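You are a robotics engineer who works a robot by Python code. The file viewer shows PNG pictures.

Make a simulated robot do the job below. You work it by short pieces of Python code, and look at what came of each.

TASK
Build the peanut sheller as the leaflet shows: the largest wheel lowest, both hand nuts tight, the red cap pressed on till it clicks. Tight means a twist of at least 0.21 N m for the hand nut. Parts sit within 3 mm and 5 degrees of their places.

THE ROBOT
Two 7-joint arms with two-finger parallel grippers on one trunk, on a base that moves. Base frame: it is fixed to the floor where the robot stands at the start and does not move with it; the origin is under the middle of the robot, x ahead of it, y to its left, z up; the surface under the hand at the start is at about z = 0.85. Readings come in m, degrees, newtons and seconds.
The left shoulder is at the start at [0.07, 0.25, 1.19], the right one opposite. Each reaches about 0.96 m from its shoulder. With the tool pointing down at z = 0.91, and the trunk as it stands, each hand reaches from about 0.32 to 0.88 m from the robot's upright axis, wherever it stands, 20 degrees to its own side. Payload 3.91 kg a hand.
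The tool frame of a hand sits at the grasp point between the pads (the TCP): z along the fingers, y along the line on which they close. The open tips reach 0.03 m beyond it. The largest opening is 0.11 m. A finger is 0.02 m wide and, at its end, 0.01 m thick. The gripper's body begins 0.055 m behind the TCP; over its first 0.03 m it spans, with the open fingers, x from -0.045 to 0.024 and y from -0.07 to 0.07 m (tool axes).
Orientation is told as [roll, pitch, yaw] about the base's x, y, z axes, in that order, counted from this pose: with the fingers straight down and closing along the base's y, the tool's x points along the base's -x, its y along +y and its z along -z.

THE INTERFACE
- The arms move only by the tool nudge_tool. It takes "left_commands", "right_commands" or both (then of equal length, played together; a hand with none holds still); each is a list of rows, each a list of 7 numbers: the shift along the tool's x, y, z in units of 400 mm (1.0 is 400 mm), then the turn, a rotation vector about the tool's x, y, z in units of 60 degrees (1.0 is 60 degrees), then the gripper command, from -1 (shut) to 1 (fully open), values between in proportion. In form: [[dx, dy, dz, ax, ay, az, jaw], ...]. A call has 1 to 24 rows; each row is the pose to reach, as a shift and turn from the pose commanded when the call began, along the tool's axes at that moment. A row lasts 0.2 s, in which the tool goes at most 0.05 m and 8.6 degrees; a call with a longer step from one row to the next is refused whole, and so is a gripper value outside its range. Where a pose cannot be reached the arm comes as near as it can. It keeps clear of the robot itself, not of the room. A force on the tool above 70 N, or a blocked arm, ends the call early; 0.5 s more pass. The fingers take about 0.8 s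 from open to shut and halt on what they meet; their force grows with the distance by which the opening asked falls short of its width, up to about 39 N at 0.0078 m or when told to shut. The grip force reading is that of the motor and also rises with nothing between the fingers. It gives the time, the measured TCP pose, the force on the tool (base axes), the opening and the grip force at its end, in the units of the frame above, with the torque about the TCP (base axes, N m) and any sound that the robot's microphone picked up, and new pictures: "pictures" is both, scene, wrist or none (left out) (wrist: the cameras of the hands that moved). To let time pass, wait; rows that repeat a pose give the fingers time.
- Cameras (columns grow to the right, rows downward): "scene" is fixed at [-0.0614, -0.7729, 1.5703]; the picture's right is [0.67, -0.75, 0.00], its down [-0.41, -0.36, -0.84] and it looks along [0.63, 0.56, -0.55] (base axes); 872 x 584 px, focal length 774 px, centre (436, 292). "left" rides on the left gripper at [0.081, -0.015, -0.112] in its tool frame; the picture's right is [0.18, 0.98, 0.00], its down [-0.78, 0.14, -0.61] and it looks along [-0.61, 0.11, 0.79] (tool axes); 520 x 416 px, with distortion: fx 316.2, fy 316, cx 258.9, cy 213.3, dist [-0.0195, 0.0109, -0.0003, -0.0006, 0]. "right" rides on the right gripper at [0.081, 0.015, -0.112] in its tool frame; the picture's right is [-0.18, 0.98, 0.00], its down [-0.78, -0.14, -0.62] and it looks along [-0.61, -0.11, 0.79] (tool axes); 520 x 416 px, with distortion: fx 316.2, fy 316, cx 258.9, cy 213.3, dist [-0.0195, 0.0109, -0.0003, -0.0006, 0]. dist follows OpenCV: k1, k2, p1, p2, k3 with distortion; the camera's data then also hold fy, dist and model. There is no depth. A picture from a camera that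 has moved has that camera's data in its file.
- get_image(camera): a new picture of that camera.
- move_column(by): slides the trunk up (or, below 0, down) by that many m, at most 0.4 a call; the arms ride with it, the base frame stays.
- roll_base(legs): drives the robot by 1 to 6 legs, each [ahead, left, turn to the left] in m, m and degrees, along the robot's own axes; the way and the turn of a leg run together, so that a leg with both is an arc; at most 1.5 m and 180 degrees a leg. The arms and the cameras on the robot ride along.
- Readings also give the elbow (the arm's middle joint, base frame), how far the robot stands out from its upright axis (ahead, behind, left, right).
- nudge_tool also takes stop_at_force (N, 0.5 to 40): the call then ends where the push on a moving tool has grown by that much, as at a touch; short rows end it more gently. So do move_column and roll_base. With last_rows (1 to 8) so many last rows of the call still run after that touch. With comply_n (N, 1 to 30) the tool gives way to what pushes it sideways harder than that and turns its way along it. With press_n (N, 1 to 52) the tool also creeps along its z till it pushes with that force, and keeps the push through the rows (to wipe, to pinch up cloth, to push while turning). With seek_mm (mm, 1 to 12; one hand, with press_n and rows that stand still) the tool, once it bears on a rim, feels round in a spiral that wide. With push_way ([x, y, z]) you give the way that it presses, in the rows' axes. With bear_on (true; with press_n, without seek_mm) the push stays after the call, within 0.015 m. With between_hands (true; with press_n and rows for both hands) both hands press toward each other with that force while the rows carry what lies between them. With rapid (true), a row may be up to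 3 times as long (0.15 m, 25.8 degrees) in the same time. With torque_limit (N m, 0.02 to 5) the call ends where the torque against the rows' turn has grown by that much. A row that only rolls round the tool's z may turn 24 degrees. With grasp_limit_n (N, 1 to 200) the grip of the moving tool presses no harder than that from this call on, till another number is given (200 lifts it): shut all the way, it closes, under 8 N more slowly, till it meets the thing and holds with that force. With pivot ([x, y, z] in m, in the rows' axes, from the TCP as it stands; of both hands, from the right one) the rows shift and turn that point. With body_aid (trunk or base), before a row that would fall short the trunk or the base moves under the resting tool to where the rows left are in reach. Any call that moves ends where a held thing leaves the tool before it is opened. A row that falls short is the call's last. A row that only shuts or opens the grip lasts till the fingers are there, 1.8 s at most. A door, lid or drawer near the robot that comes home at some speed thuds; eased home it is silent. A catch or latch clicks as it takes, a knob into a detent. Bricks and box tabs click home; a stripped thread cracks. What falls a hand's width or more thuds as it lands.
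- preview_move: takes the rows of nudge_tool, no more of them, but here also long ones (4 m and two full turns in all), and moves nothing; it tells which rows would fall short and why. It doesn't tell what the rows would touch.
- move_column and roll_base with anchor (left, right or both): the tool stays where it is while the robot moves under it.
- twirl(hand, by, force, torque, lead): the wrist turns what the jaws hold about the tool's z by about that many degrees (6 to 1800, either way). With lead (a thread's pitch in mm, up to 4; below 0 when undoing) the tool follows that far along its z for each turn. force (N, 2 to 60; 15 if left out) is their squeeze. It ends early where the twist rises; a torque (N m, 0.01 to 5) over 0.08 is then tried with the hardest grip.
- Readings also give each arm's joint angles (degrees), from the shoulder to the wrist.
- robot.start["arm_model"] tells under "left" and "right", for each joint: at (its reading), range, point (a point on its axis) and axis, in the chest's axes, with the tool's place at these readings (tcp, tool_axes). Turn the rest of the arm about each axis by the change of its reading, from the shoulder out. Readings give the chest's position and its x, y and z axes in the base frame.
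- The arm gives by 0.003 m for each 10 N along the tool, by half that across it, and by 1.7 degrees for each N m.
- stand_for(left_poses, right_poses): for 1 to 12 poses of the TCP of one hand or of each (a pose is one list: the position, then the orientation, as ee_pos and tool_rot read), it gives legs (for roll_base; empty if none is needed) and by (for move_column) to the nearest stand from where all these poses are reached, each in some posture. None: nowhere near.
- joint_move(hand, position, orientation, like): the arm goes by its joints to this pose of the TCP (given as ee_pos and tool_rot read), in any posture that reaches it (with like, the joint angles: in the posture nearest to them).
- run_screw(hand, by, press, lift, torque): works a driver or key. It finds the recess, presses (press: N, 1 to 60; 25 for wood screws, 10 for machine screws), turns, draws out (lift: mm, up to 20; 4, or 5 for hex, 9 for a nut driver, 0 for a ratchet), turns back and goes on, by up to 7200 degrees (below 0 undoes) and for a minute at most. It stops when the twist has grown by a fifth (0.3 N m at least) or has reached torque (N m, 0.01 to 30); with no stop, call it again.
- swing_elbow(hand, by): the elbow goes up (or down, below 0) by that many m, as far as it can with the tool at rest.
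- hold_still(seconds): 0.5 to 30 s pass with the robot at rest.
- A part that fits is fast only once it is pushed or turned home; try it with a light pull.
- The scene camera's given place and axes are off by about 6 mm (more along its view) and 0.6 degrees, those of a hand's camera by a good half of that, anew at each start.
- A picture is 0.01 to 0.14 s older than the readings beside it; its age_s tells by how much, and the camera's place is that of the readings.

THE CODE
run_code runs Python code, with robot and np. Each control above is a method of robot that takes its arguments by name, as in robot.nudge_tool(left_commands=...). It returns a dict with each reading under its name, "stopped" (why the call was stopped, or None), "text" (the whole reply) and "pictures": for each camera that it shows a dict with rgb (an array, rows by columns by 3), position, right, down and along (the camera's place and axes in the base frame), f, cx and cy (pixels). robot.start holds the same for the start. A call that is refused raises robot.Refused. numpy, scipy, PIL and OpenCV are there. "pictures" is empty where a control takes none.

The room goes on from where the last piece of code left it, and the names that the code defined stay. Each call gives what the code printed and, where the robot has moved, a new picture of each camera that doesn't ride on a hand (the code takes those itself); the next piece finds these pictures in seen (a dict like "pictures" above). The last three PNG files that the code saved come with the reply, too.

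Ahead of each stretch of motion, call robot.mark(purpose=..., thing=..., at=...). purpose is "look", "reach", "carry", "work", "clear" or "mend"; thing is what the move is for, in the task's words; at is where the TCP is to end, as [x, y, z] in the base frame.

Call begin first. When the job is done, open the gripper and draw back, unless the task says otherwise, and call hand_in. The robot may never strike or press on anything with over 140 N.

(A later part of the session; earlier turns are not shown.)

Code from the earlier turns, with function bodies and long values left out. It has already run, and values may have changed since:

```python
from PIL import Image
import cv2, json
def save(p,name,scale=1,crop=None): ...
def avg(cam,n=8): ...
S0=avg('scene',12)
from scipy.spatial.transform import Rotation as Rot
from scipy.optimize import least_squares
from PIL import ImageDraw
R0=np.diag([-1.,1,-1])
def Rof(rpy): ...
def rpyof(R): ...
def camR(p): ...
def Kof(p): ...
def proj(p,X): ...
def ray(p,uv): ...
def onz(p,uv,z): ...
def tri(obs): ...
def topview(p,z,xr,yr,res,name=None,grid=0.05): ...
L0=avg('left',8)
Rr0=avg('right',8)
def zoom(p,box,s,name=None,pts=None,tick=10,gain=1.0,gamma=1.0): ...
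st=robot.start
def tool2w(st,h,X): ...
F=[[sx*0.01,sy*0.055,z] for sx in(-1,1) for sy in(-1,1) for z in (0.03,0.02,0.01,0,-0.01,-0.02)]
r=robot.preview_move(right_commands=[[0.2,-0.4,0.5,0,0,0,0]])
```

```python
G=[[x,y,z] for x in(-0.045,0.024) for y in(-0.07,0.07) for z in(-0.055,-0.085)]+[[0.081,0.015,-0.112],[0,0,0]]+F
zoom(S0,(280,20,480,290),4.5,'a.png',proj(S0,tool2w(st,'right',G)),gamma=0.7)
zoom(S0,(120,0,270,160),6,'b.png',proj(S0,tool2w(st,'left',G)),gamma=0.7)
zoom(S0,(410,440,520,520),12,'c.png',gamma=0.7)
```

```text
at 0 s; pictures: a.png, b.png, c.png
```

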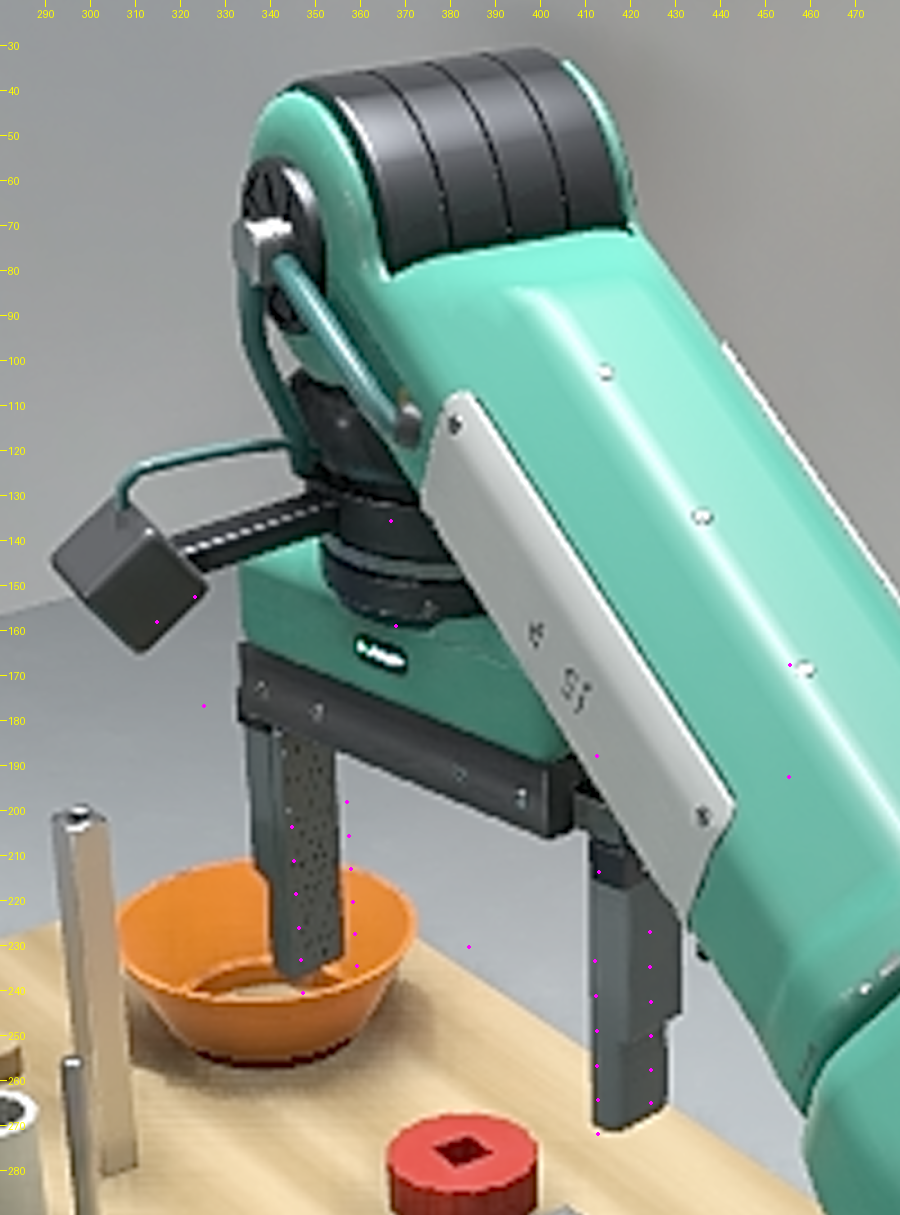

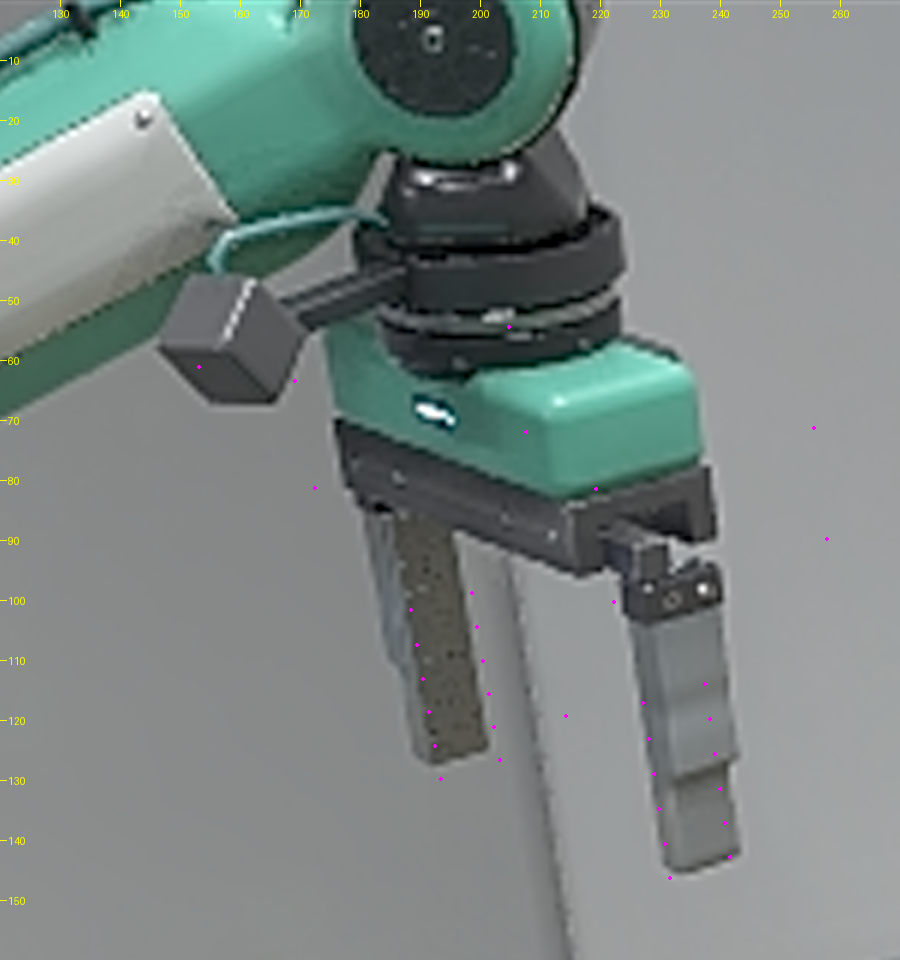

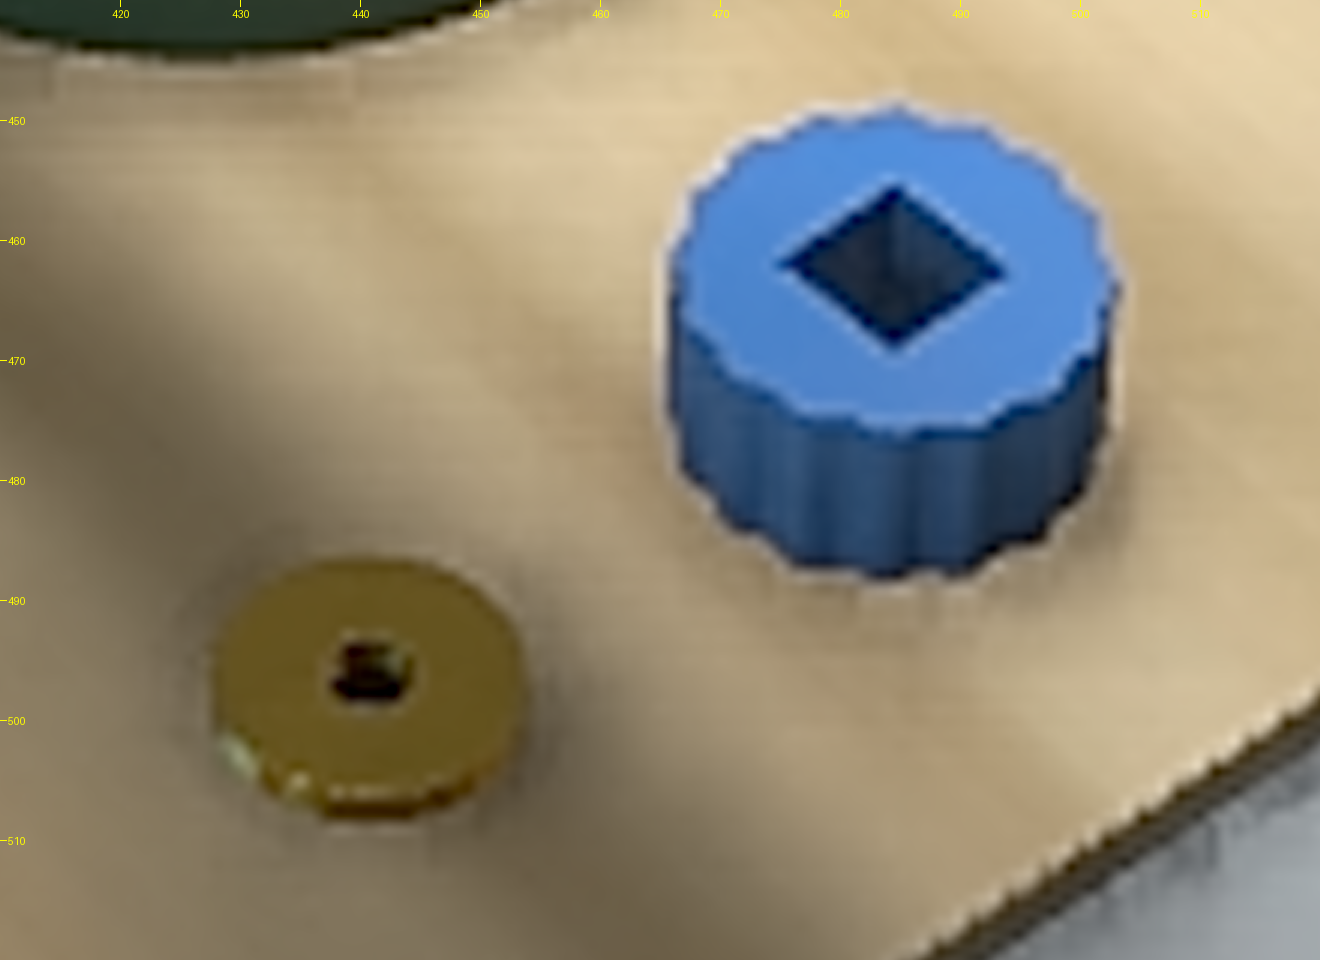

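```python
from scipy.spatial.transform import Slerp
ST=dict(robot.start)
JAW={'left':1.0,'right':1.0}
def jawof(w): return float(np.clip(w/0.055-1,-1,1))
def pose(h): return np.array(ST[h+'_ee_pos'],float),Rof(ST[h+'_tool_rot'])
def Rz(a): return Rot.from_euler('z',a,degrees=True).as_matrix()
def RR(yaw,tilt=0):
    # tilt>0: the hand leans away from its camera, so that the camera comes over the tips
    return Rz(yaw)@Rot.from_euler('y',tilt,degrees=True).as_matrix()@R0
def path(p0,Ra,j0,wps,v=0.04,w=7.5,blend=0.02,n=None):
    # wps: list of (pos,R,jaw); returns smooth samples
    P=[p0]+[np.array(a[0],float) for a in wps]; Rs=[Ra]; J=[j0]
    for a in wps:
        Rs.append(Rs[-1] if a[1] is None else a[1]); J.append(J[-1] if len(a)<3 or a[2] is None else a[2])
    L=[max(np.linalg.norm(P[i+1]-P[i])/v,np.degrees(Rot.from_matrix(Rs[i].T@Rs[i+1]).magnitude())/w,1e-3) for i in range(len(wps))]
    s=np.r_[0,np.cumsum(L)]; T=s[-1]
    if n is None: n=int(np.ceil(T+1.0)) if T>1 else 2
    # trapezoid time law
    t=np.linspace(0,1,2001); a=min(0.5,1.0/n); vel=np.minimum(1,np.minimum(t,1-t)/a); u=np.cumsum(vel); u=(u-u[0])/(u[-1]-u[0])
    ss=np.interp(np.arange(1,n+1)/n,t,u)*T
    sl=Slerp(s,Rot.from_matrix(np.array(Rs))); P=np.array(P); out=[]
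    for x in ss:
        b=min(blend/v,x,T-x); xs=np.clip(x+np.linspace(-b,b,9),0,T)
        out.append((np.array([np.interp(xs,s,P[:,k]).mean() for k in range(3)]),sl(min(x,T)).as_matrix(),float(np.interp(x,s,J))))
    return out
def rows(p0,Ra,samples):
    return [[*map(float,Ra.T@(p-p0)/0.4),*map(float,np.degrees(Rot.from_matrix(Ra.T@R).as_rotvec())/60),float(j)] for p,R,j in samples]
def prev(h,wps):
    p0,Ra=pose(h); return robot.preview_move(**{h+'_commands':rows(p0,Ra,[(np.array(a[0]),a[1],0) for a in wps])})['text']
# arm model
AM=robot.start['arm_model']
def fk(h,q):
    m=AM[h]; R=np.eye(3); t=np.zeros(3); pts=[]
    for i in range(7):
        pt=np.array(m['point'][i]); ax=np.array(m['axis'][i]); ax=ax/np.linalg.norm(ax)
        pts.append(R@pt+t)
        Ri=Rot.from_rotvec(ax*np.radians(q[i]-m['at'][i])).as_matrix()
        t=R@(pt-Ri@pt)+t; R=R@Ri
    C=np.array(ST['chest axes']).T; c=np.array(ST['chest position'])
    return c+C@(R@np.array(m['tcp'])+t), C@R@np.array(m['tool_axes']).T, c+np.array(pts)@C.T
def ik(h,p,R,q0=None):
    q0=np.array(ST[h+'_joint angles'] if q0 is None else q0,float); rg=np.array(AM[h]['range'])
    def f(q):
        a,b,_=fk(h,q); return np.r_[(a-p)*1000,np.degrees(Rot.from_matrix(b@R.T).as_rotvec())*5,(q-q0)*0.01]
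    s=least_squares(f,np.clip(q0,rg[:,0]+.1,rg[:,1]-.1),bounds=(rg[:,0],rg[:,1])); return s.x.round(0),np.abs(s.fun[:6]).max().round(2),fk(h,s.x)[2][3]
for yaw in (0,-45,-90,-120):
    for p in ([0.414,-0.357,0.895],[0.48,-0.04,1.08],[0.48,-0.04,0.93]):
        print(yaw,p,ik('right',np.array(p),RR(yaw,26)))
    print(prev('right',[([0.414,-0.357,0.895],RR(yaw,26)),([0.48,-0.04,1.08],RR(yaw,26)),([0.48,-0.04,0.93],RR(yaw,26))]))
print(RR(-90,26))
def tile(ims,name,cols=2):
    w=max(i.width for i in ims);h=max(i.height for i in ims); r=(len(ims)+cols-1)//cols
    T=Image.new('RGB',(w*cols,h*r))
    for k,i in enumerate(ims): T.paste(i,((k%cols)*w,(k//cols)*h))
    T.save(name)
tile([zoom(Rr0,(70,150,170,280),7,gamma=0.6),zoom(Rr0,(350,110,450,240),7,gamma=0.6)],'a.png')
tile([zoom(L0,(70,110,170,240),7,gamma=0.6),zoom(L0,(335,150,435,280),7,gamma=0.6)],'b.png')
tile([zoom(Rr0,(0,225,520,330),2.8,gamma=0.6,tick=20),zoom(L0,(0,205,520,310),2.8,gamma=0.6,tick=20)],'c.png',1)
```

```text
0 [0.414, -0.357, 0.895] (array([  60.,   66.,  -73.,  113.,  -86.,  103., -133.]), np.float64(0.0), array([ 0.2282, -0.6085,  1.1057]))
0 [0.48, -0.04, 1.08] (array([ 79.,  20., -67.,  97., -70., 115., -95.]), np.float64(0.0), array([ 0.4481, -0.3697,  1.1272]))
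0 [0.48, -0.04, 0.93] (array([  67.,   21.,  -73.,   97.,  -85.,  107., -104.]), np.float64(0.0), array([ 0.4222, -0.3782,  1.0462]))
every row is in reach
-45 [0.414, -0.357, 0.895] (array([ 58.,  75., -73., 114., -77.,  84., -99.]), np.float64(0.0), array([ 0.1781, -0.6311,  1.1297]))
-45 [0.48, -0.04, 1.08] (array([ 77.,  28., -64., 106., -74.,  98., -55.]), np.float64(0.0), array([ 0.424 , -0.4245,  1.1165]))
-45 [0.48, -0.04, 0.93] (array([ 61.,  29., -67., 105., -89.,  92., -63.]), np.float64(0.0), array([ 0.3889, -0.429 ,  1.0246]))
every row is in reach
-90 [0.414, -0.357, 0.895] (array([ 59.,  85., -79., 122., -79.,  61., -61.]), np.float64(0.0), array([ 0.1222, -0.6463,  1.1644]))
-90 [0.48, -0.04, 1.08] (array([ 71.,  32., -57., 118., -91.,  91.,  -9.]), np.float64(0.0), array([ 0.4043, -0.4458,  1.0851]))
-90 [0.48, -0.04, 0.93] (array([  49.,   31.,  -57.,  117., -109.,   87.,  -18.]), np.float64(0.0), array([ 0.345 , -0.4427,  0.9704]))
every row is in reach
-120 [0.414, -0.357, 0.895] (array([ 60.,  89., -82., 128., -94.,  49., -23.]), np.float64(0.0), array([ 0.0966, -0.6494,  1.1785]))
-120 [0.48, -0.04, 1.08] (array([  61.,   25.,  -47.,  124., -110.,  104.,   21.]), np.float64(0.0), array([ 0.4019, -0.4025,  1.0237]))
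-120 [0.48, -0.04, 0.93] (array([  37.,   23.,  -45.,  123., -132.,   99.,    6.]), np.float64(0.0), array([ 0.3053, -0.3921,  0.8979]))
every row is in reach
[[-0.      1.     -0.    ]
 [ 0.8988  0.      0.4384]
 [ 0.4384  0.     -0.8988]]
at 0 s; pictures: scene, a.png, b.png, c.png
```

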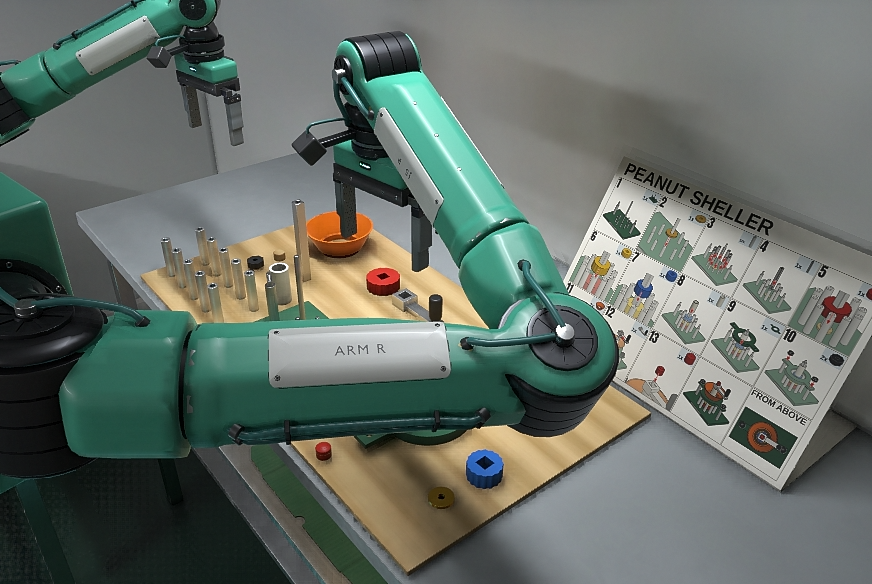

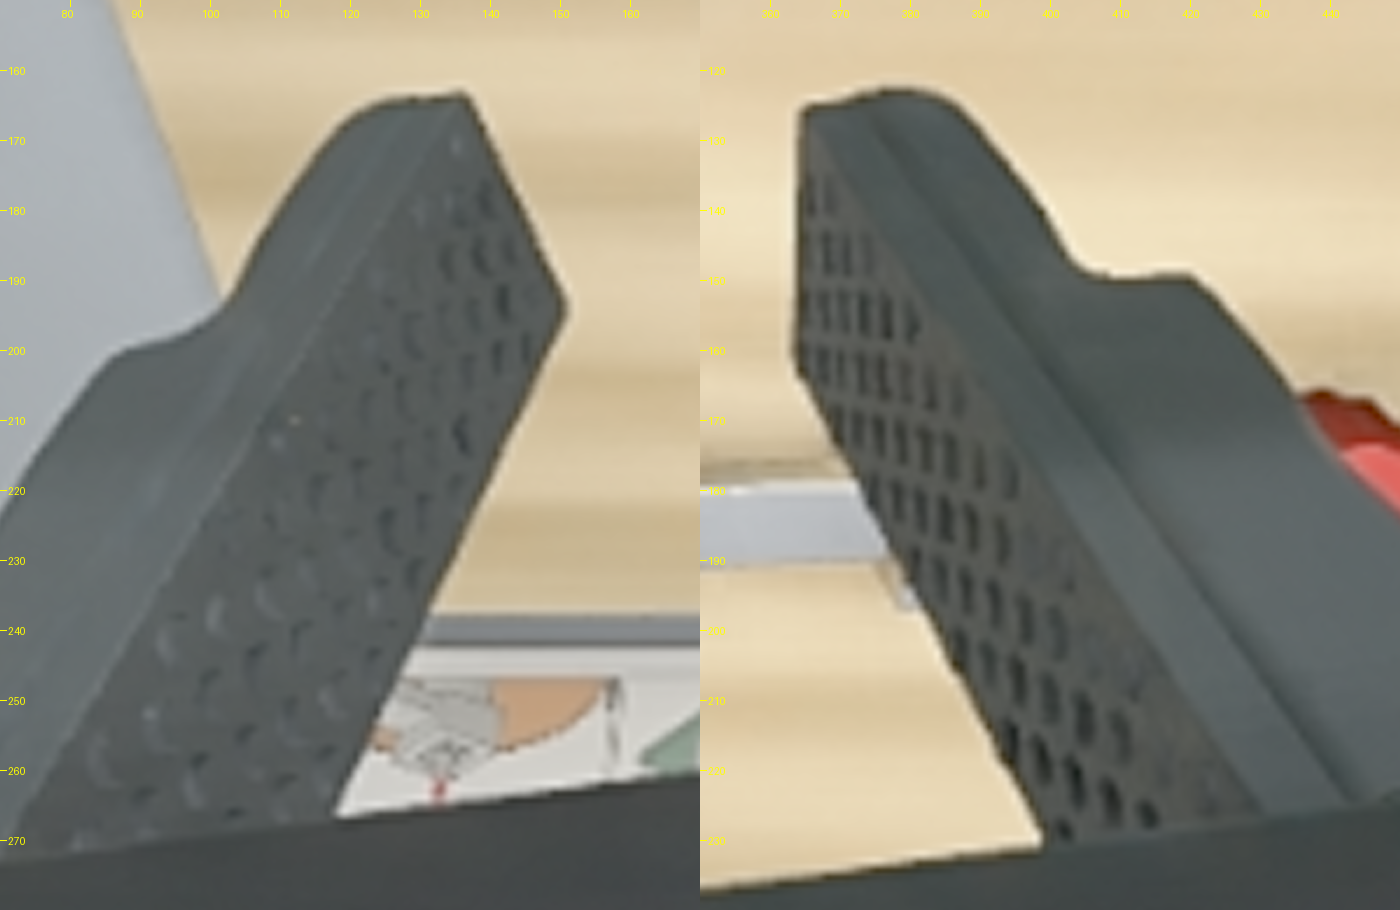

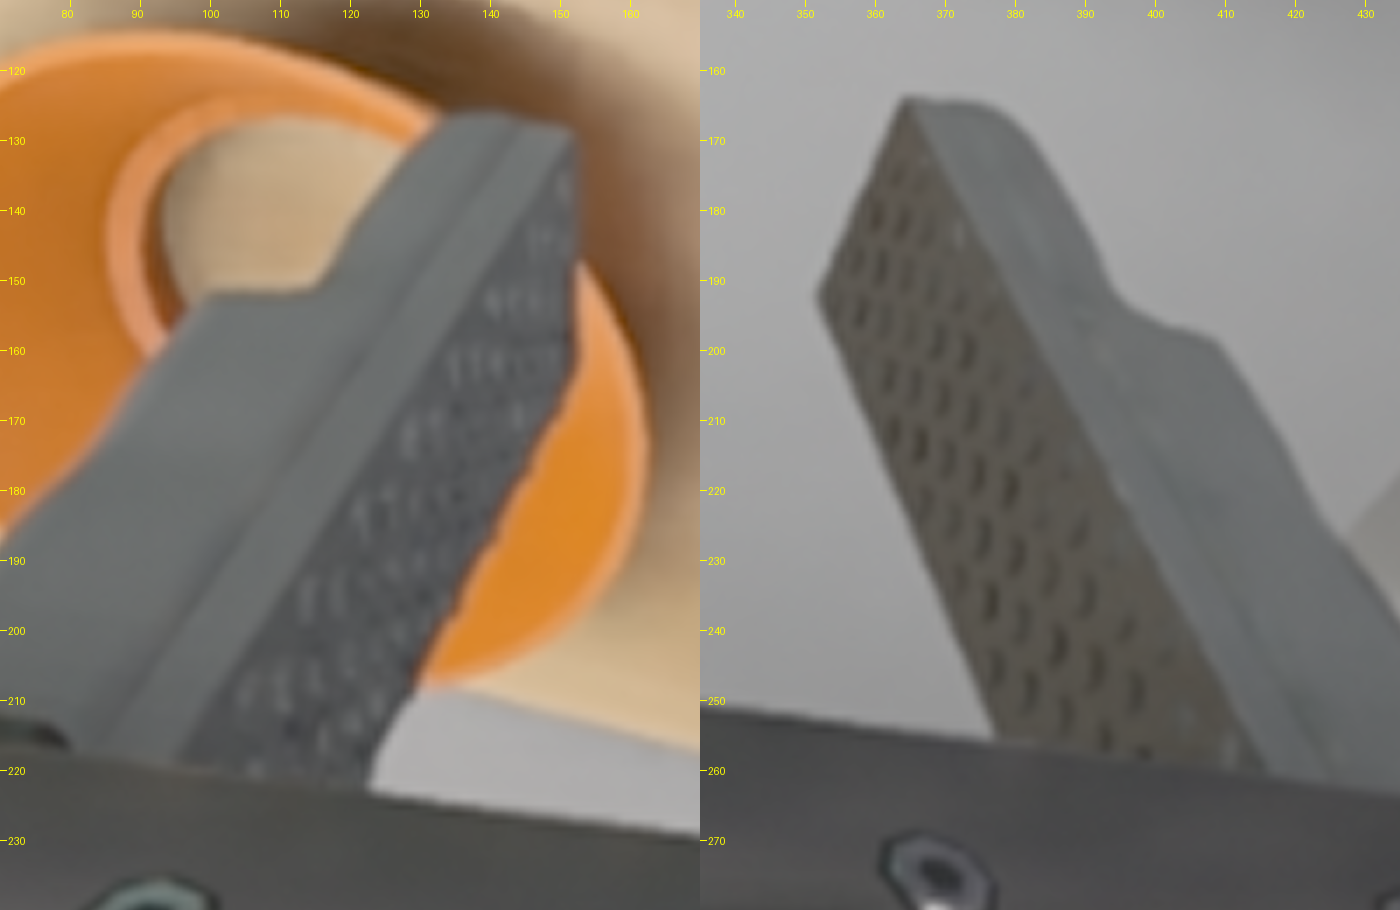

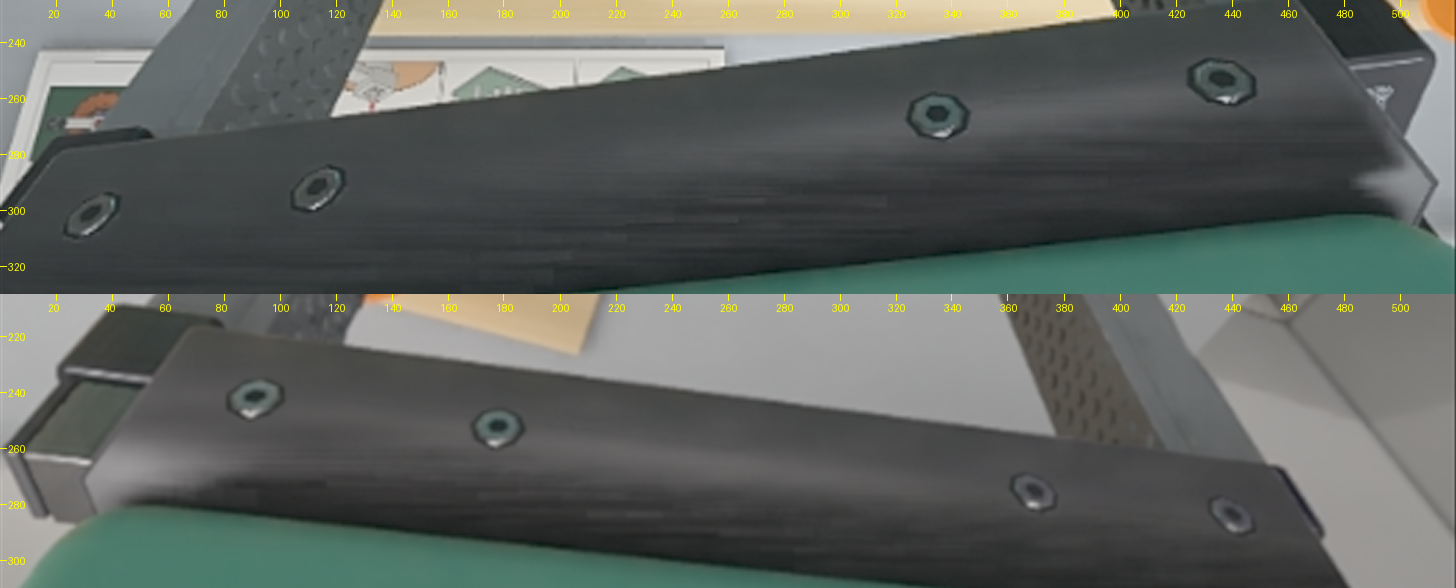

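```python
def nomR(h):
    s=1 if h=='right' else -1
    A=np.array([[-0.1791*s,0.9838,0],[-0.7758,-0.1421*s,-0.6148],[-0.6051,-0.1089*s,0.7887]]).T
    u,_,vt=np.linalg.svd(A); return u@vt
NOM={h:(np.array([0.081,0.015*(1 if h=='right' else -1),-0.112]),nomR(h)) for h in('left','right')}
INTR={k:Rr0[k] for k in('f','fy','cx','cy','dist')}
def mkcam(t,R,base=INTR):
    p=dict(base); p.update(position=t,right=R[:,0],down=R[:,1],along=R[:,2]); return p
def mount(h,d): return NOM[h][0]+d[:3], Rot.from_rotvec(d[3:6]).as_matrix()@NOM[h][1]
FO={'right':dict(c=[(136.6,162.9),(151.2,193.8),(364.1,125.0),(363.2,161.7)],e=[(72,269.5),(117.7,266.3),(430.5,225.3),(399,230.5)],b=[(32.3,301.5),(113.3,291.6),(334.7,265.6),(436.2,253.0)]),
 'left':dict(c=[(151.9,128.2),(152.4,162.8),(364.4,163.3),(351.3,192.2)],e=[(94.5,218.8),(122.4,222.8),(416.6,260.3),(377.3,255.3)],b=[(91.1,241.2),(177.7,251.7),(369.2,275.4),(440.0,283.5)])}
def finger_res(h,d,g):
    a,w,zt,bx,bz,b1,b2=g; cam=mkcam(*mount(h,d)); o=FO[h]
    C=np.array([[a,-w,zt],[-a,-w,zt],[a,w,zt],[-a,w,zt]]); u=proj(cam,C); r=list((u-o['c']).ravel())
    u1=proj(cam,C-[0,0,0.05]);u2=proj(cam,C-[0,0,0.07])
    for i in range(4):
        t=u2[i]-u1[i]; t/=np.linalg.norm(t); e=np.array(o['e'][i])-u1[i]; r.append(t[0]*e[1]-t[1]*e[0])
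    B=np.array([[bx,y,bz] for y in(-b2,-b1,b1,b2)]); r+=list((proj(cam,B)-o['b']).ravel())
    return np.array(r)
g0=np.array([0.01,0.055,0.03,0.024,-0.07,0.025,0.045]); gs=np.array([0.001,0.0003,0.001,0.003,0.02,0.02,0.02])
ds=np.array([0.004]*3+[np.radians(0.4)]*3)
def f(x): return np.r_[finger_res('left',x[:6],x[12:])/0.4,finger_res('right',x[6:12],x[12:])/0.4,x[:6]/ds,x[6:12]/ds,(x[12:]-g0)/gs]
s=least_squares(f,np.r_[np.zeros(12),g0],x_scale=np.r_[ds,ds,gs]); x=s.x
sd=np.sqrt(np.diag(np.linalg.inv(s.jac.T@s.jac)))
print(x[:3]*1e3,np.degrees(x[3:6]),x[6:9]*1e3,np.degrees(x[9:12]),x[12:]*1e3); print(sd*1e3); print((s.fun[:40]*0.4).round(1))
CAL={'left':x[:6].copy(),'right':x[6:12].copy(),'scene':np.zeros(6)}; GF=x[12:].copy()
```

```text
[ 0.0576 -0.1832 -5.3771] [-0.3303 -0.3192  0.1364] [-6.2969  2.6981  4.3923] [ 0.0208 -0.3897 -0.169 ] [  9.607   55.0353  30.0439  23.5392 -62.9387  24.6415  44.9257]
[0.4905 0.2676 1.195  1.3051 2.2137 1.4929 0.4534 0.2838 1.1646 1.342  2.1666 1.5794 0.0788 0.2866 0.946  0.4145 1.0904 0.2185 0.3857]
[ 0.1  0.4  0.6 -0.2 -0.1 -0.2  0.2  0.4 -0.1 -0.8 -0.2 -0.  -0.   0.2  0.1  0.3  0.1 -0.4  0.1 -0.1 -0.1 -0.2  0.2  0.4  0.  -0.  -0.1 -0.  -0.5  0.4 -0.5
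  0.4 -0.  -0.1  0.1  0.3  0.1 -0.2 -0.   0. ]
at 0 s; pictures: none, as the robot has not moved
```

```python
VIEWS={}
def addview(name,h,p):
    v=dict(rgb=p['rgb'],h=h,raw={k:p[k] for k in('position','right','down','along')})
    if h!='scene': v['p'],v['R']=pose(h); v['open']=ST[h+'_opening']
    VIEWS[name]=v; return v
def cam(name,cal=None):
    v=VIEWS[name]; h=v['h']; d=(cal or CAL)[h]
    if h=='scene':
        c=mkcam(S0['position']+d[:3],Rot.from_rotvec(d[3:6]).as_matrix()@camR(S0),{k:S0[k] for k in('f','cx','cy')})
    else:
        t,R=mount(h,d); c=mkcam(v['p']+v['R']@t,v['R']@R)
    c['rgb']=v['rgb']; return c
addview('S0','scene',S0); addview('L0','left',L0); addview('R0','right',Rr0)
def snap(name,h,n=4): addview(name,h,avg(h,n)); return cam(name)
def upd(r,h=None,quiet=False):
    for k in r:
        if k not in('pictures','text'): ST[k]=r[k]
    if not quiet:
        for hh in ([h] if h else['left','right']):
            print('t',ST['t'],hh,ST[hh+'_ee_pos'],ST[hh+'_tool_rot'],'F',ST[hh+'_contact_force'],'T',ST[hh+'_wrist_torque'],'open',ST[hh+'_opening'],ST[hh+'_grasp_force'],'stop:',r['stopped'])
        extra=[l for l in r['text'].split('\n') if not l.startswith(('t:','left_','right_','trunk travel','robot x','stands out','chest '))]
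        if extra: print('   ',extra)
    return r
def go(h,wps,v=0.04,w=7.0,blend=0.02,n=None,hold=0,**kw):
    p0,Ra=pose(h); sm=path(p0,Ra,JAW[h],wps,v,w,blend,n); sm+= [sm[-1]]*hold
    r=robot.nudge_tool(**{h+'_commands':rows(p0,Ra,sm)},**kw); JAW[h]=sm[-1][2]
    upd(r,h); return r
robot.mark(purpose='reach',thing='brass washer',at=[0.42,-0.357,0.895])
r=go('right',[([0.46,-0.25,1.07],RR(-15,26),jawof(0.08))])
c=snap('R1','right'); print(ST['right_joint angles'],ST['chest position'])
R=VIEWS['R1']['R']; print(R.T@(VIEWS['R1']['raw']['position']-VIEWS['R1']['p']))
zoom(c,(0,0,520,300),2.7,'a.png',tick=20)
```

```text
t 2.3 right [0.4607, -0.2508, 1.0704] [0.2, 26.0, -14.7] F [0.0, -0.5, 0.2] T [0.0, 0.0, 0.02] open 0.0799 0.1 stop: None
    ["right joints allow a turn about the tool's z of: [300.0, -70.0]"]
[87.7, 54.7, -79.1, 111.0, -62.6, 105.9, -103.4] [0.0061, 0.0002, 1.192]
[ 0.0817  0.0143 -0.1122]
at 2 s; pictures: scene, a.png
```

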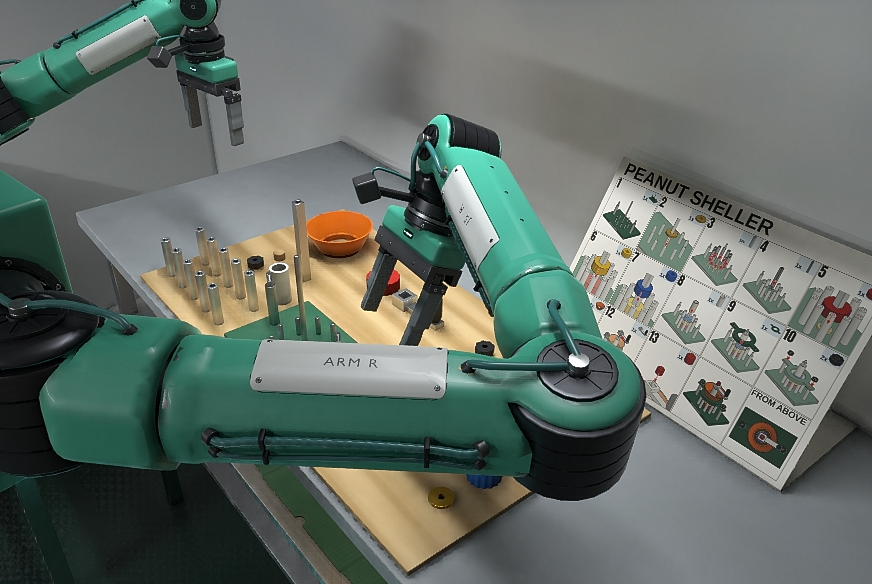

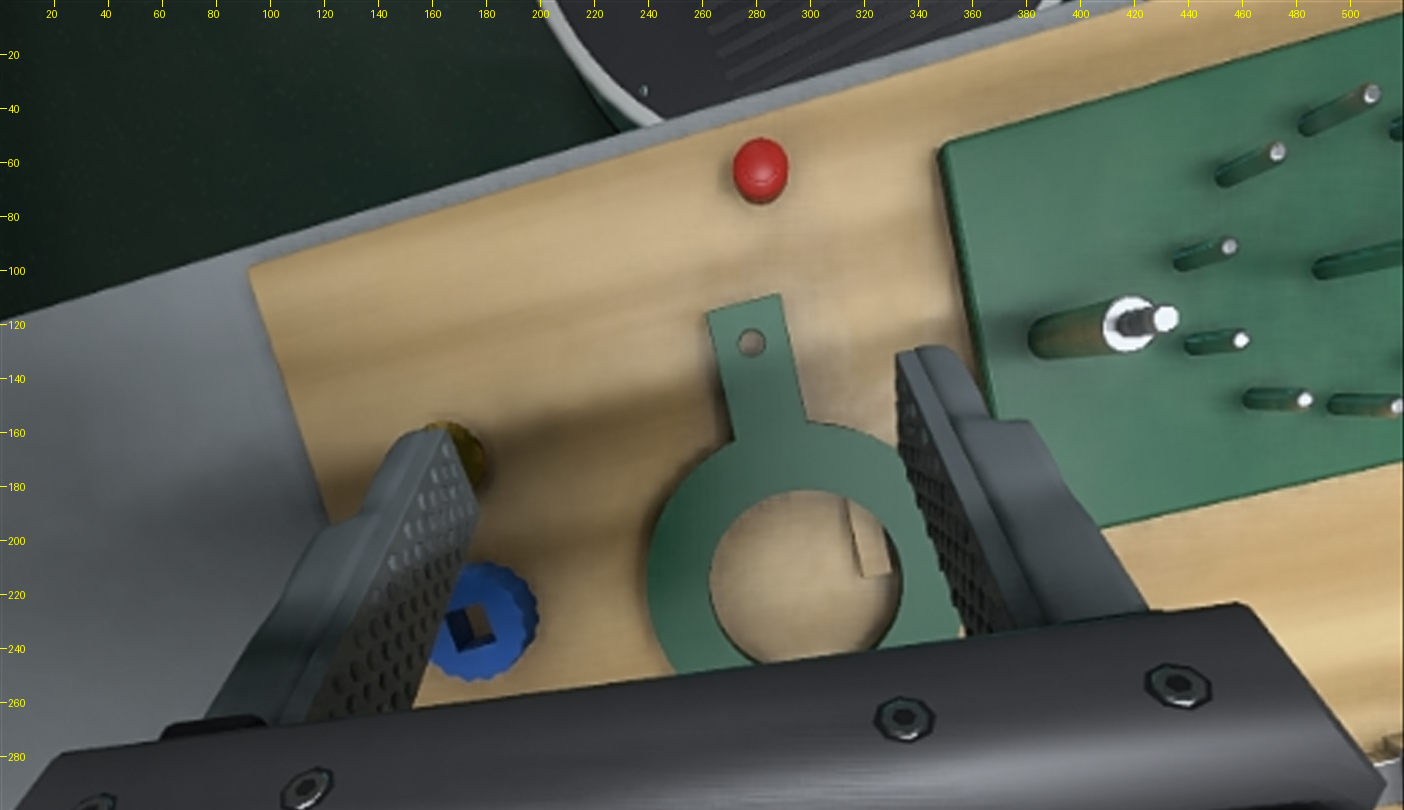

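```python
snap('S1','scene',8)
for n in('R0','R1','L0'):
    v=VIEWS[n]; Rt=camR(v['raw'])@NOM[v['h']][1].T
    print(n,rpyof(Rt),rpyof(v['R']),v['raw']['position']-Rt@NOM[v['h']][0],v['p'])
zoom(cam('S1'),(210,240,370,350),9,'a.png')
zoom(cam('R1'),(330,0,520,200),6,'b.png')
zoom(cam('S1'),(340,130,520,350),5,'c.png')
```

```text
R0 [0.0426 0.0933 0.0001] [0.  0.1 0. ] [ 0.4966 -0.1957  1.1376] [ 0.4953 -0.1955  1.1363]
R1 [  0.2021  26.0358 -14.6296] [  0.2  26.  -14.7] [ 0.4599 -0.2513  1.0709] [ 0.4607 -0.2508  1.0704]
L0 [ 0.08   -0.0387 -0.1067] [ 0.1  0.1 -0. ] [0.6223 0.3336 1.1073] [0.6217 0.3334 1.1053]
at 2 s; pictures: a.png, b.png, c.png
```

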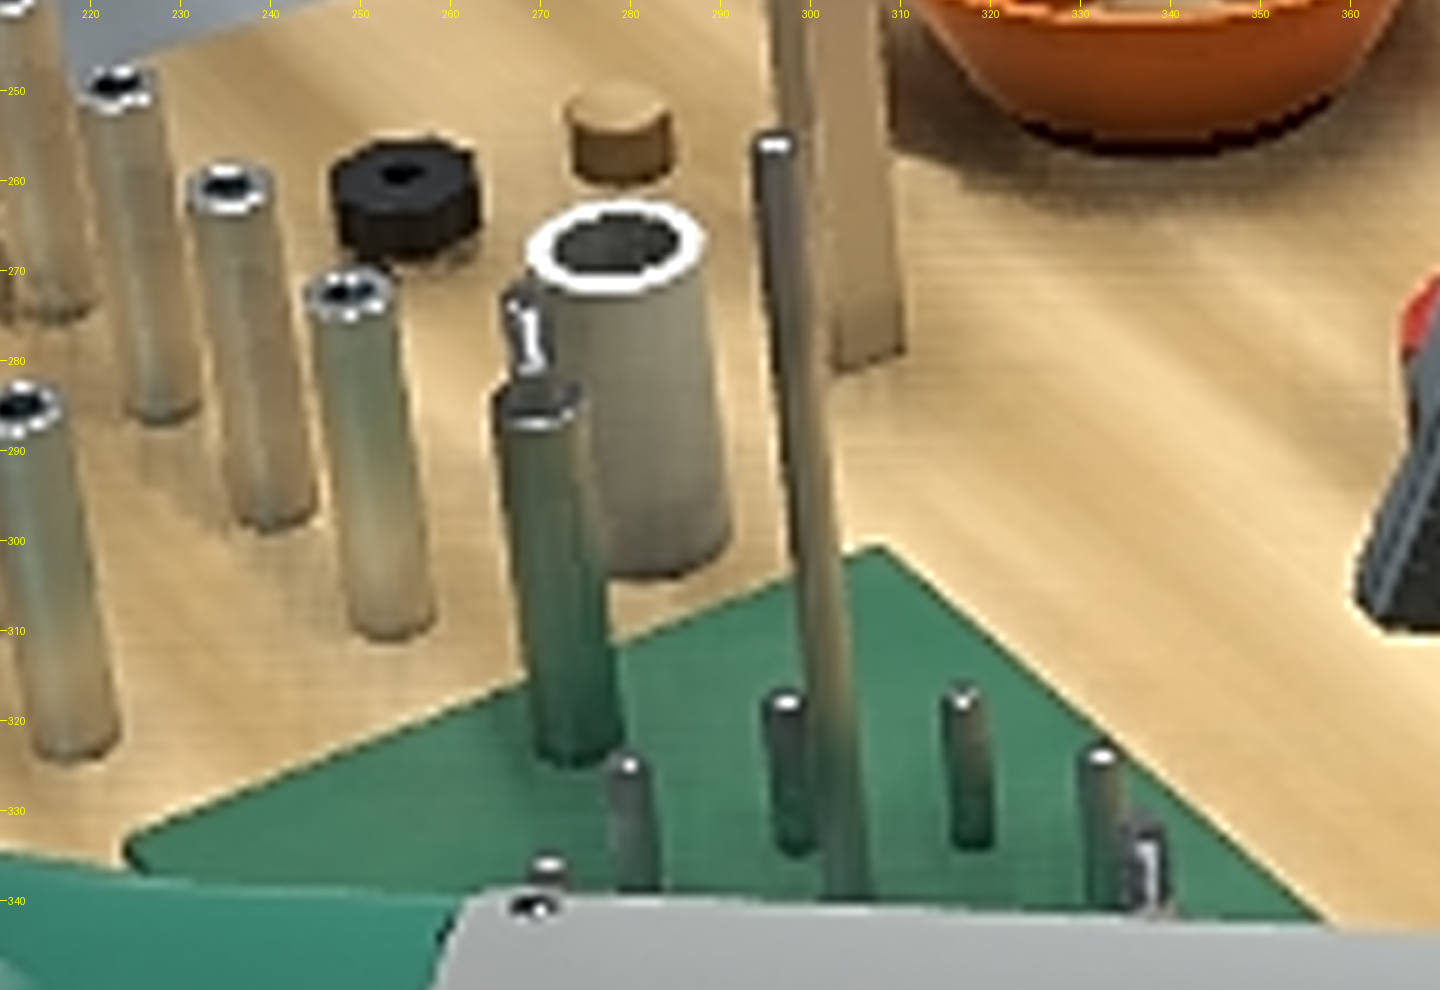

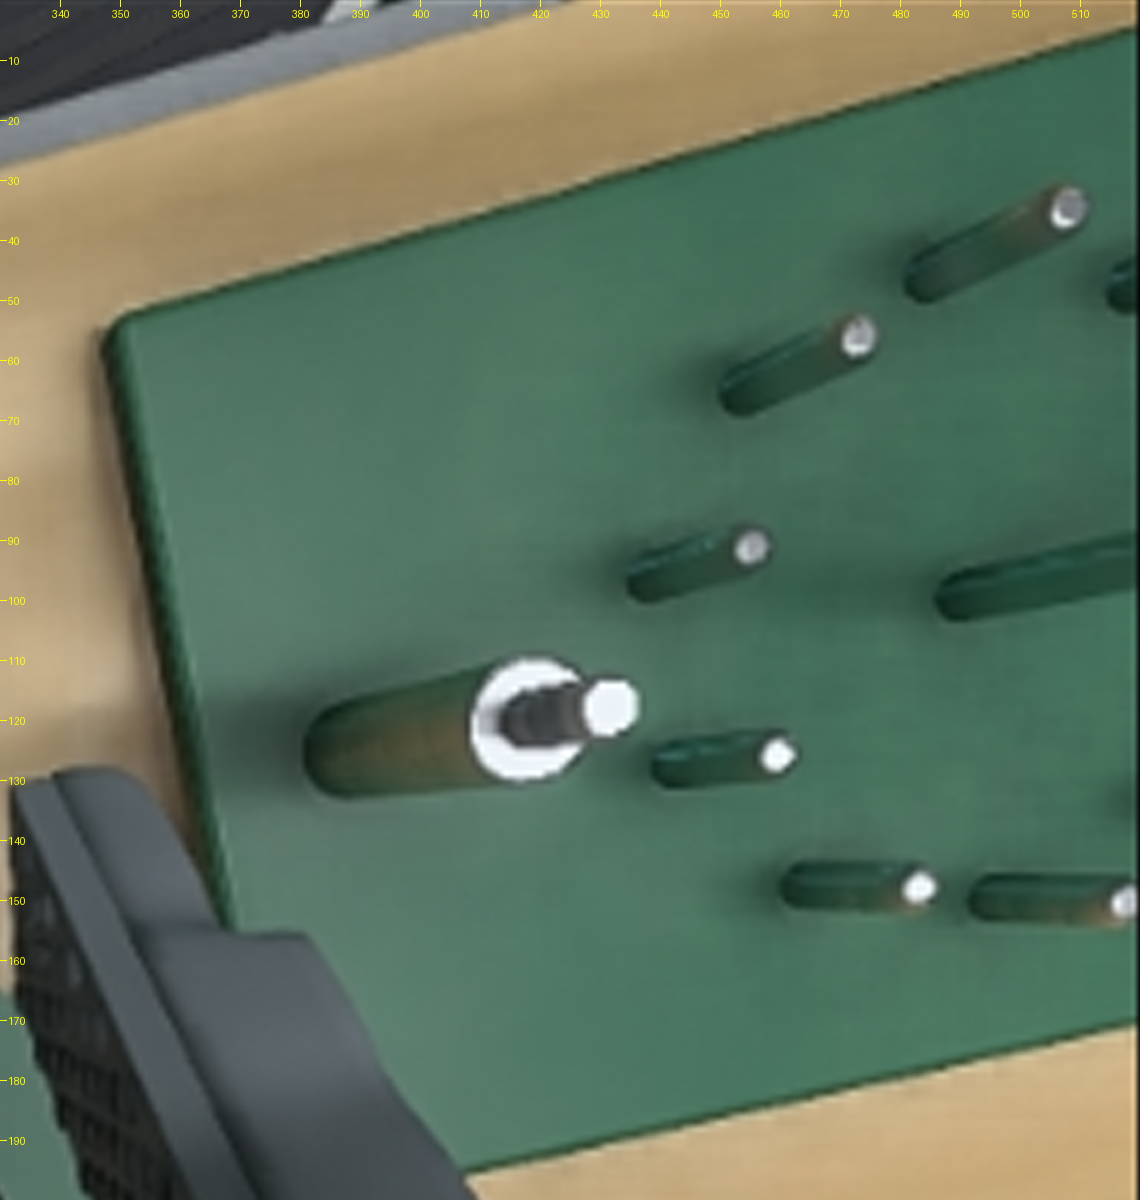

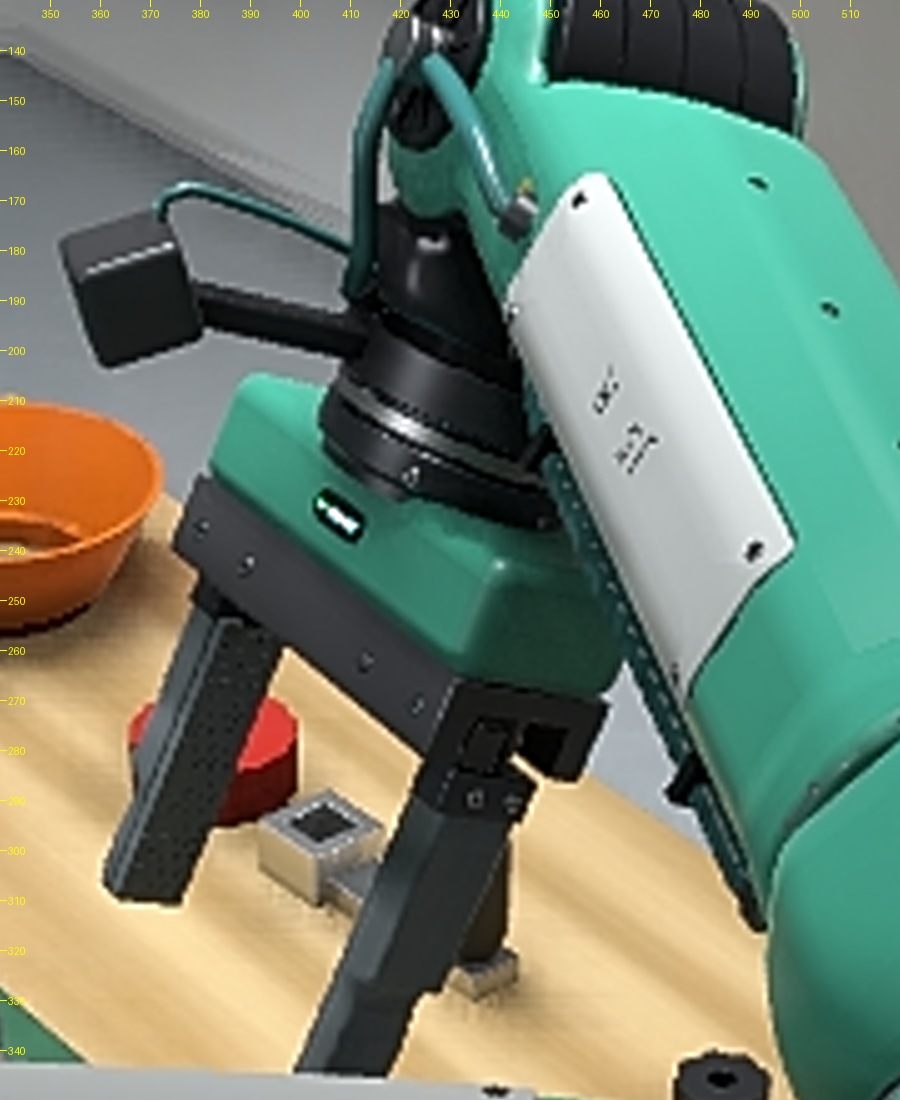

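```python
def fuse(v,wc=0.5):
    Rt=camR(v['raw'])@NOM[v['h']][1].T; pc=v['raw']['position']-Rt@NOM[v['h']][0]
    return (1-wc)*v['p']+wc*pc, Rot.from_rotvec(0.6*Rot.from_matrix(Rt@v['R'].T).as_rotvec()).as_matrix()@v['R']
DV={}
def cam(name,cal=None,dv=None):
    v=VIEWS[name]; h=v['h']; d=(cal or CAL)[h]
    if h=='scene':
        c=mkcam(S0['position']+d[:3],Rot.from_rotvec(d[3:6]).as_matrix()@camR(S0),{k:S0[k] for k in('f','cx','cy')})
    else:
        if 'fp' not in v: v['fp'],v['fR']=fuse(v)
        e=DV.get(name,np.zeros(6)) if dv is None else dv
        Rv=Rot.from_rotvec(e[3:]).as_matrix()@v['fR']; t,R=mount(h,d); c=mkcam(v['fp']+e[:3]+Rv@t,Rv@R)
    c['rgb']=v['rgb']; return c
BP=np.array([0.48,-0.04,-10,0.87,0.044,0.035,0.175,0.095,0.08,0.10])  # x,y,yaw,zplate,ring r,pin h,rod h,post r,post h,stud h
def basept(n,b=None):
    b=BP if b is None else b
    def pol(r,a,z): a=np.radians(b[2]+a); return np.array([b[0]+r*np.cos(a),b[1]+r*np.sin(a),b[3]+z])
    k=n[1:]
    if k.startswith('pt'): return pol(b[4],36*int(k[2:]),b[5])
    if k.startswith('pb'): return pol(b[4],36*int(k[2:]),0)
    if k=='rt': return pol(0,0,b[6])
    if k=='rb': return pol(0,0,0)
    a=90 if k[-1]=='L' else -90
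    return pol(b[7],a,{'sh':b[8],'st':b[9],'sb':0}[k[:2]])
OBS=[]; PTS={}
def ob(view,d,s=0.4):
    for n,uv in d.items():
        OBS[:]=[o for o in OBS if not(o[0]==view and o[1]==n)]; OBS.append((view,n,np.array(uv,float),s))
ob('R0',{'#pt0':(407.5,76),'#pt9':(382.3,66.4),'#pt8':(370,40.2),'#pt7':(376.8,3.8),'#pt1':(437.6,66.4),'#pt3':(477,3.3),'#rt':(512.6,53.5),'#shR':(328.5,29.3),'#stR':(333.4,34.0)},0.3)
ob('R1',{'#pt0':(517.6,150.3),'#pt9':(483.1,147.8),'#pt8':(459.5,125.6),'#pt7':(455.2,91.2),'#pt6':(473,55.8),'#pt5':(508,34.2),'#shR':(418.3,119.7),'#stR':(431.7,117.8)},0.3)
ob('R1',{'#pb7':(437.8,96.5),'#pb8':(441.9,127.6),'#pb9':(463.5,147.4),'#pb0':(495,149.3),'#pb6':(453.5,65.2),'#pb5':(484.3,46.2),'#rb':(489.8,99.0)},0.7)
ob('R0',{'#rb':(410.3,18.3)},0.7)
ob('S1',{'#pt0':(332.4,324),'#pt1':(316.9,317.7),'#pt2':(297.4,317.9),'#pt3':(279.8,324.9),'#pt4':(270.9,335.9),'#rt':(296,256.1),'#shL':(269.7,284.6)},0.4)
ob('S1',{'washer':(440.8,496.1),'blue':(484.4,462.3),'nutL':(254.8,259.3),'peg':(278.7,251.7),'bcNR':(408.5,571),'nutR':(484.2,345.7)},0.5)
ob('R0',{'washer':(85.5,7.5),'blue':(96,79),'nutR':(261.5,195.3)},0.7)
ob('R1',{'blue':(174.6,231.8),'bcNR':(91.5,99.2)},0.7)
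ob('L0',{'nutL':(165.5,29.5),'peg':(161,77)},0.7)
def BA(verbose=True,sp=0.0005,sr=0.05):
    global BP,GF
    names=sorted({o[1] for o in OBS if o[1][0]!='#'}); names=[n for n in names if sum(o[1]==n for o in OBS)>1]
    for n in names:
        if n not in PTS: PTS[n]=tri([(cam(o[0]),o[2]) for o in OBS if o[1]==n])[0]
    vs=sorted({o[0] for o in OBS}); hv=[v for v in vs if VIEWS[v]['h']!='scene']
    by={v:[o for o in OBS if o[0]==v and(o[1][0]=='#' or o[1] in names)] for v in vs}
    dss=np.array([0.007]*3+[np.radians(0.6)]*3); dvs=np.array([sp]*3+[np.radians(sr)]*3)
    x0=np.r_[CAL['left'],CAL['right'],CAL['scene'],GF,BP,np.ravel([DV.get(v,np.zeros(6)) for v in hv]),np.ravel([PTS[n] for n in names])]
    def un(x):
        cal={'left':x[:6],'right':x[6:12],'scene':x[12:18]}; dv=x[35:35+6*len(hv)].reshape(-1,6)
        return cal,x[18:25],x[25:35],dict(zip(hv,dv)),dict(zip(names,x[35+6*len(hv):].reshape(-1,3))),dv
    def f(x,rep=False):
        cal,g,b,dv,pts,dva=un(x); r=[finger_res('left',cal['left'],g)/0.4,finger_res('right',cal['right'],g)/0.4,cal['left']/ds,cal['right']/ds,cal['scene']/dss,(g-g0)/gs,(dva/dvs).ravel()]
        for v in vs:
            if not by[v]: continue
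            X=[basept(o[1],b) if o[1][0]=='#' else pts[o[1]] for o in by[v]]
            e=proj(cam(v,cal,dv.get(v)),X)-[o[2] for o in by[v]]; r.append((e/np.array([o[3] for o in by[v]])[:,None]).ravel())
            if rep: print(v,'rms %.2f'%np.sqrt((e**2).mean()),{o[1]:ee.round(1).tolist() for o,ee in zip(by[v],e) if np.abs(ee).max()>2.2*o[3]},(dv[v][:3]*1e3).round(1) if v in dv else'')
        return np.concatenate(r)
    s=least_squares(f,x0,x_scale='jac',loss='soft_l1',f_scale=2,max_nfev=30); cal,GF,BP,dv,pts,_=un(s.x)
    CAL.update(cal);DV.update(dv);PTS.update(pts)
    if verbose:
        f(s.x,True); sd=np.sqrt(np.diag(np.linalg.pinv(s.jac.T@s.jac)))
        for h in CAL: print(h,CAL[h][:3]*1e3,np.degrees(CAL[h][3:]))
        print('BP',BP,'\nsd',sd[25:35]); print({n:pts[n].round(4).tolist() for n in names})
BA()
```

```text
L0 rms 0.18 {} [-0.  0.  0.]
R0 rms 0.22 {} [-0.4 -0.4  0. ]
R1 rms 0.21 {} [ 0.4  0.4 -0. ]
S1 rms 0.16 {} 
left [ 0.2773 -0.2303 -6.2621] [-0.3291 -0.3156  0.1305]
right [-6.0793  2.7552  3.5381] [ 0.0216 -0.3923 -0.1675]
scene [-2.502   1.3441  0.8724] [-0.4882 -0.3022 -0.0668]
BP [ 0.4882 -0.035  -9.7611  0.8744  0.0478  0.0307  0.164   0.0944  0.0702  0.0922] 
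sd [0.0008 0.0012 0.1024 0.0025 0.0003 0.0005 0.0013 0.0007 0.0009 0.0011]
{'bcNR': [0.322, -0.3977, 0.8598], 'blue': [0.4856, -0.3711, 0.8822], 'nutL': [0.6048, 0.2393, 0.8723], 'nutR': [0.6753, -0.2194, 0.8767], 'peg': [0.6519, 0.2335, 0.8694], 'washer': [0.4221, -0.3569, 0.8645]}
at 2 s; pictures: none, as the robot has not moved
```

```python
Rw=RR(-20,26)
gp=np.array([-0.0096,0,0.03])+RR(0,26).T@np.array([-0.003,0,0])   # point of the tool that goes to the washer's middle, at board level
wc=np.array([0.4221,-0.3569,0.859])
tcp=wc-Rw@gp; print(gp,tcp)
r=go('right',[(tcp+[0.003,0.01,0.07],Rw,jawof(0.05)),(tcp+[0,0,0.035],Rw,jawof(0.048))])
c=snap('R2','right'); snap('S2','scene',8)
zoom(c,(0,0,520,300),2.7,'a.png',tick=20,pts=proj(c,[PTS['washer'],PTS['blue'],PTS['bcNR']]),gamma=0.7)
u=proj(c,PTS['washer'])[0]
zoom(c,(u[0]-60,u[1]-50,u[0]+60,u[1]+50),9,'b.png',gamma=0.6)
```

```text
[-0.0069  0.      0.0313] [ 0.4292 -0.3595  0.8902]
t 4.3 right [0.428, -0.362, 0.9261] [-0.2, 26.1, -20.4] F [-1.1, -0.3, 0.0] T [0.0, 0.0, -0.02] open 0.0479 0.0 stop: None
    ["right joints allow a turn about the tool's z of: [290.0, -50.0]"]
at 4 s; pictures: scene, a.png, b.png
```

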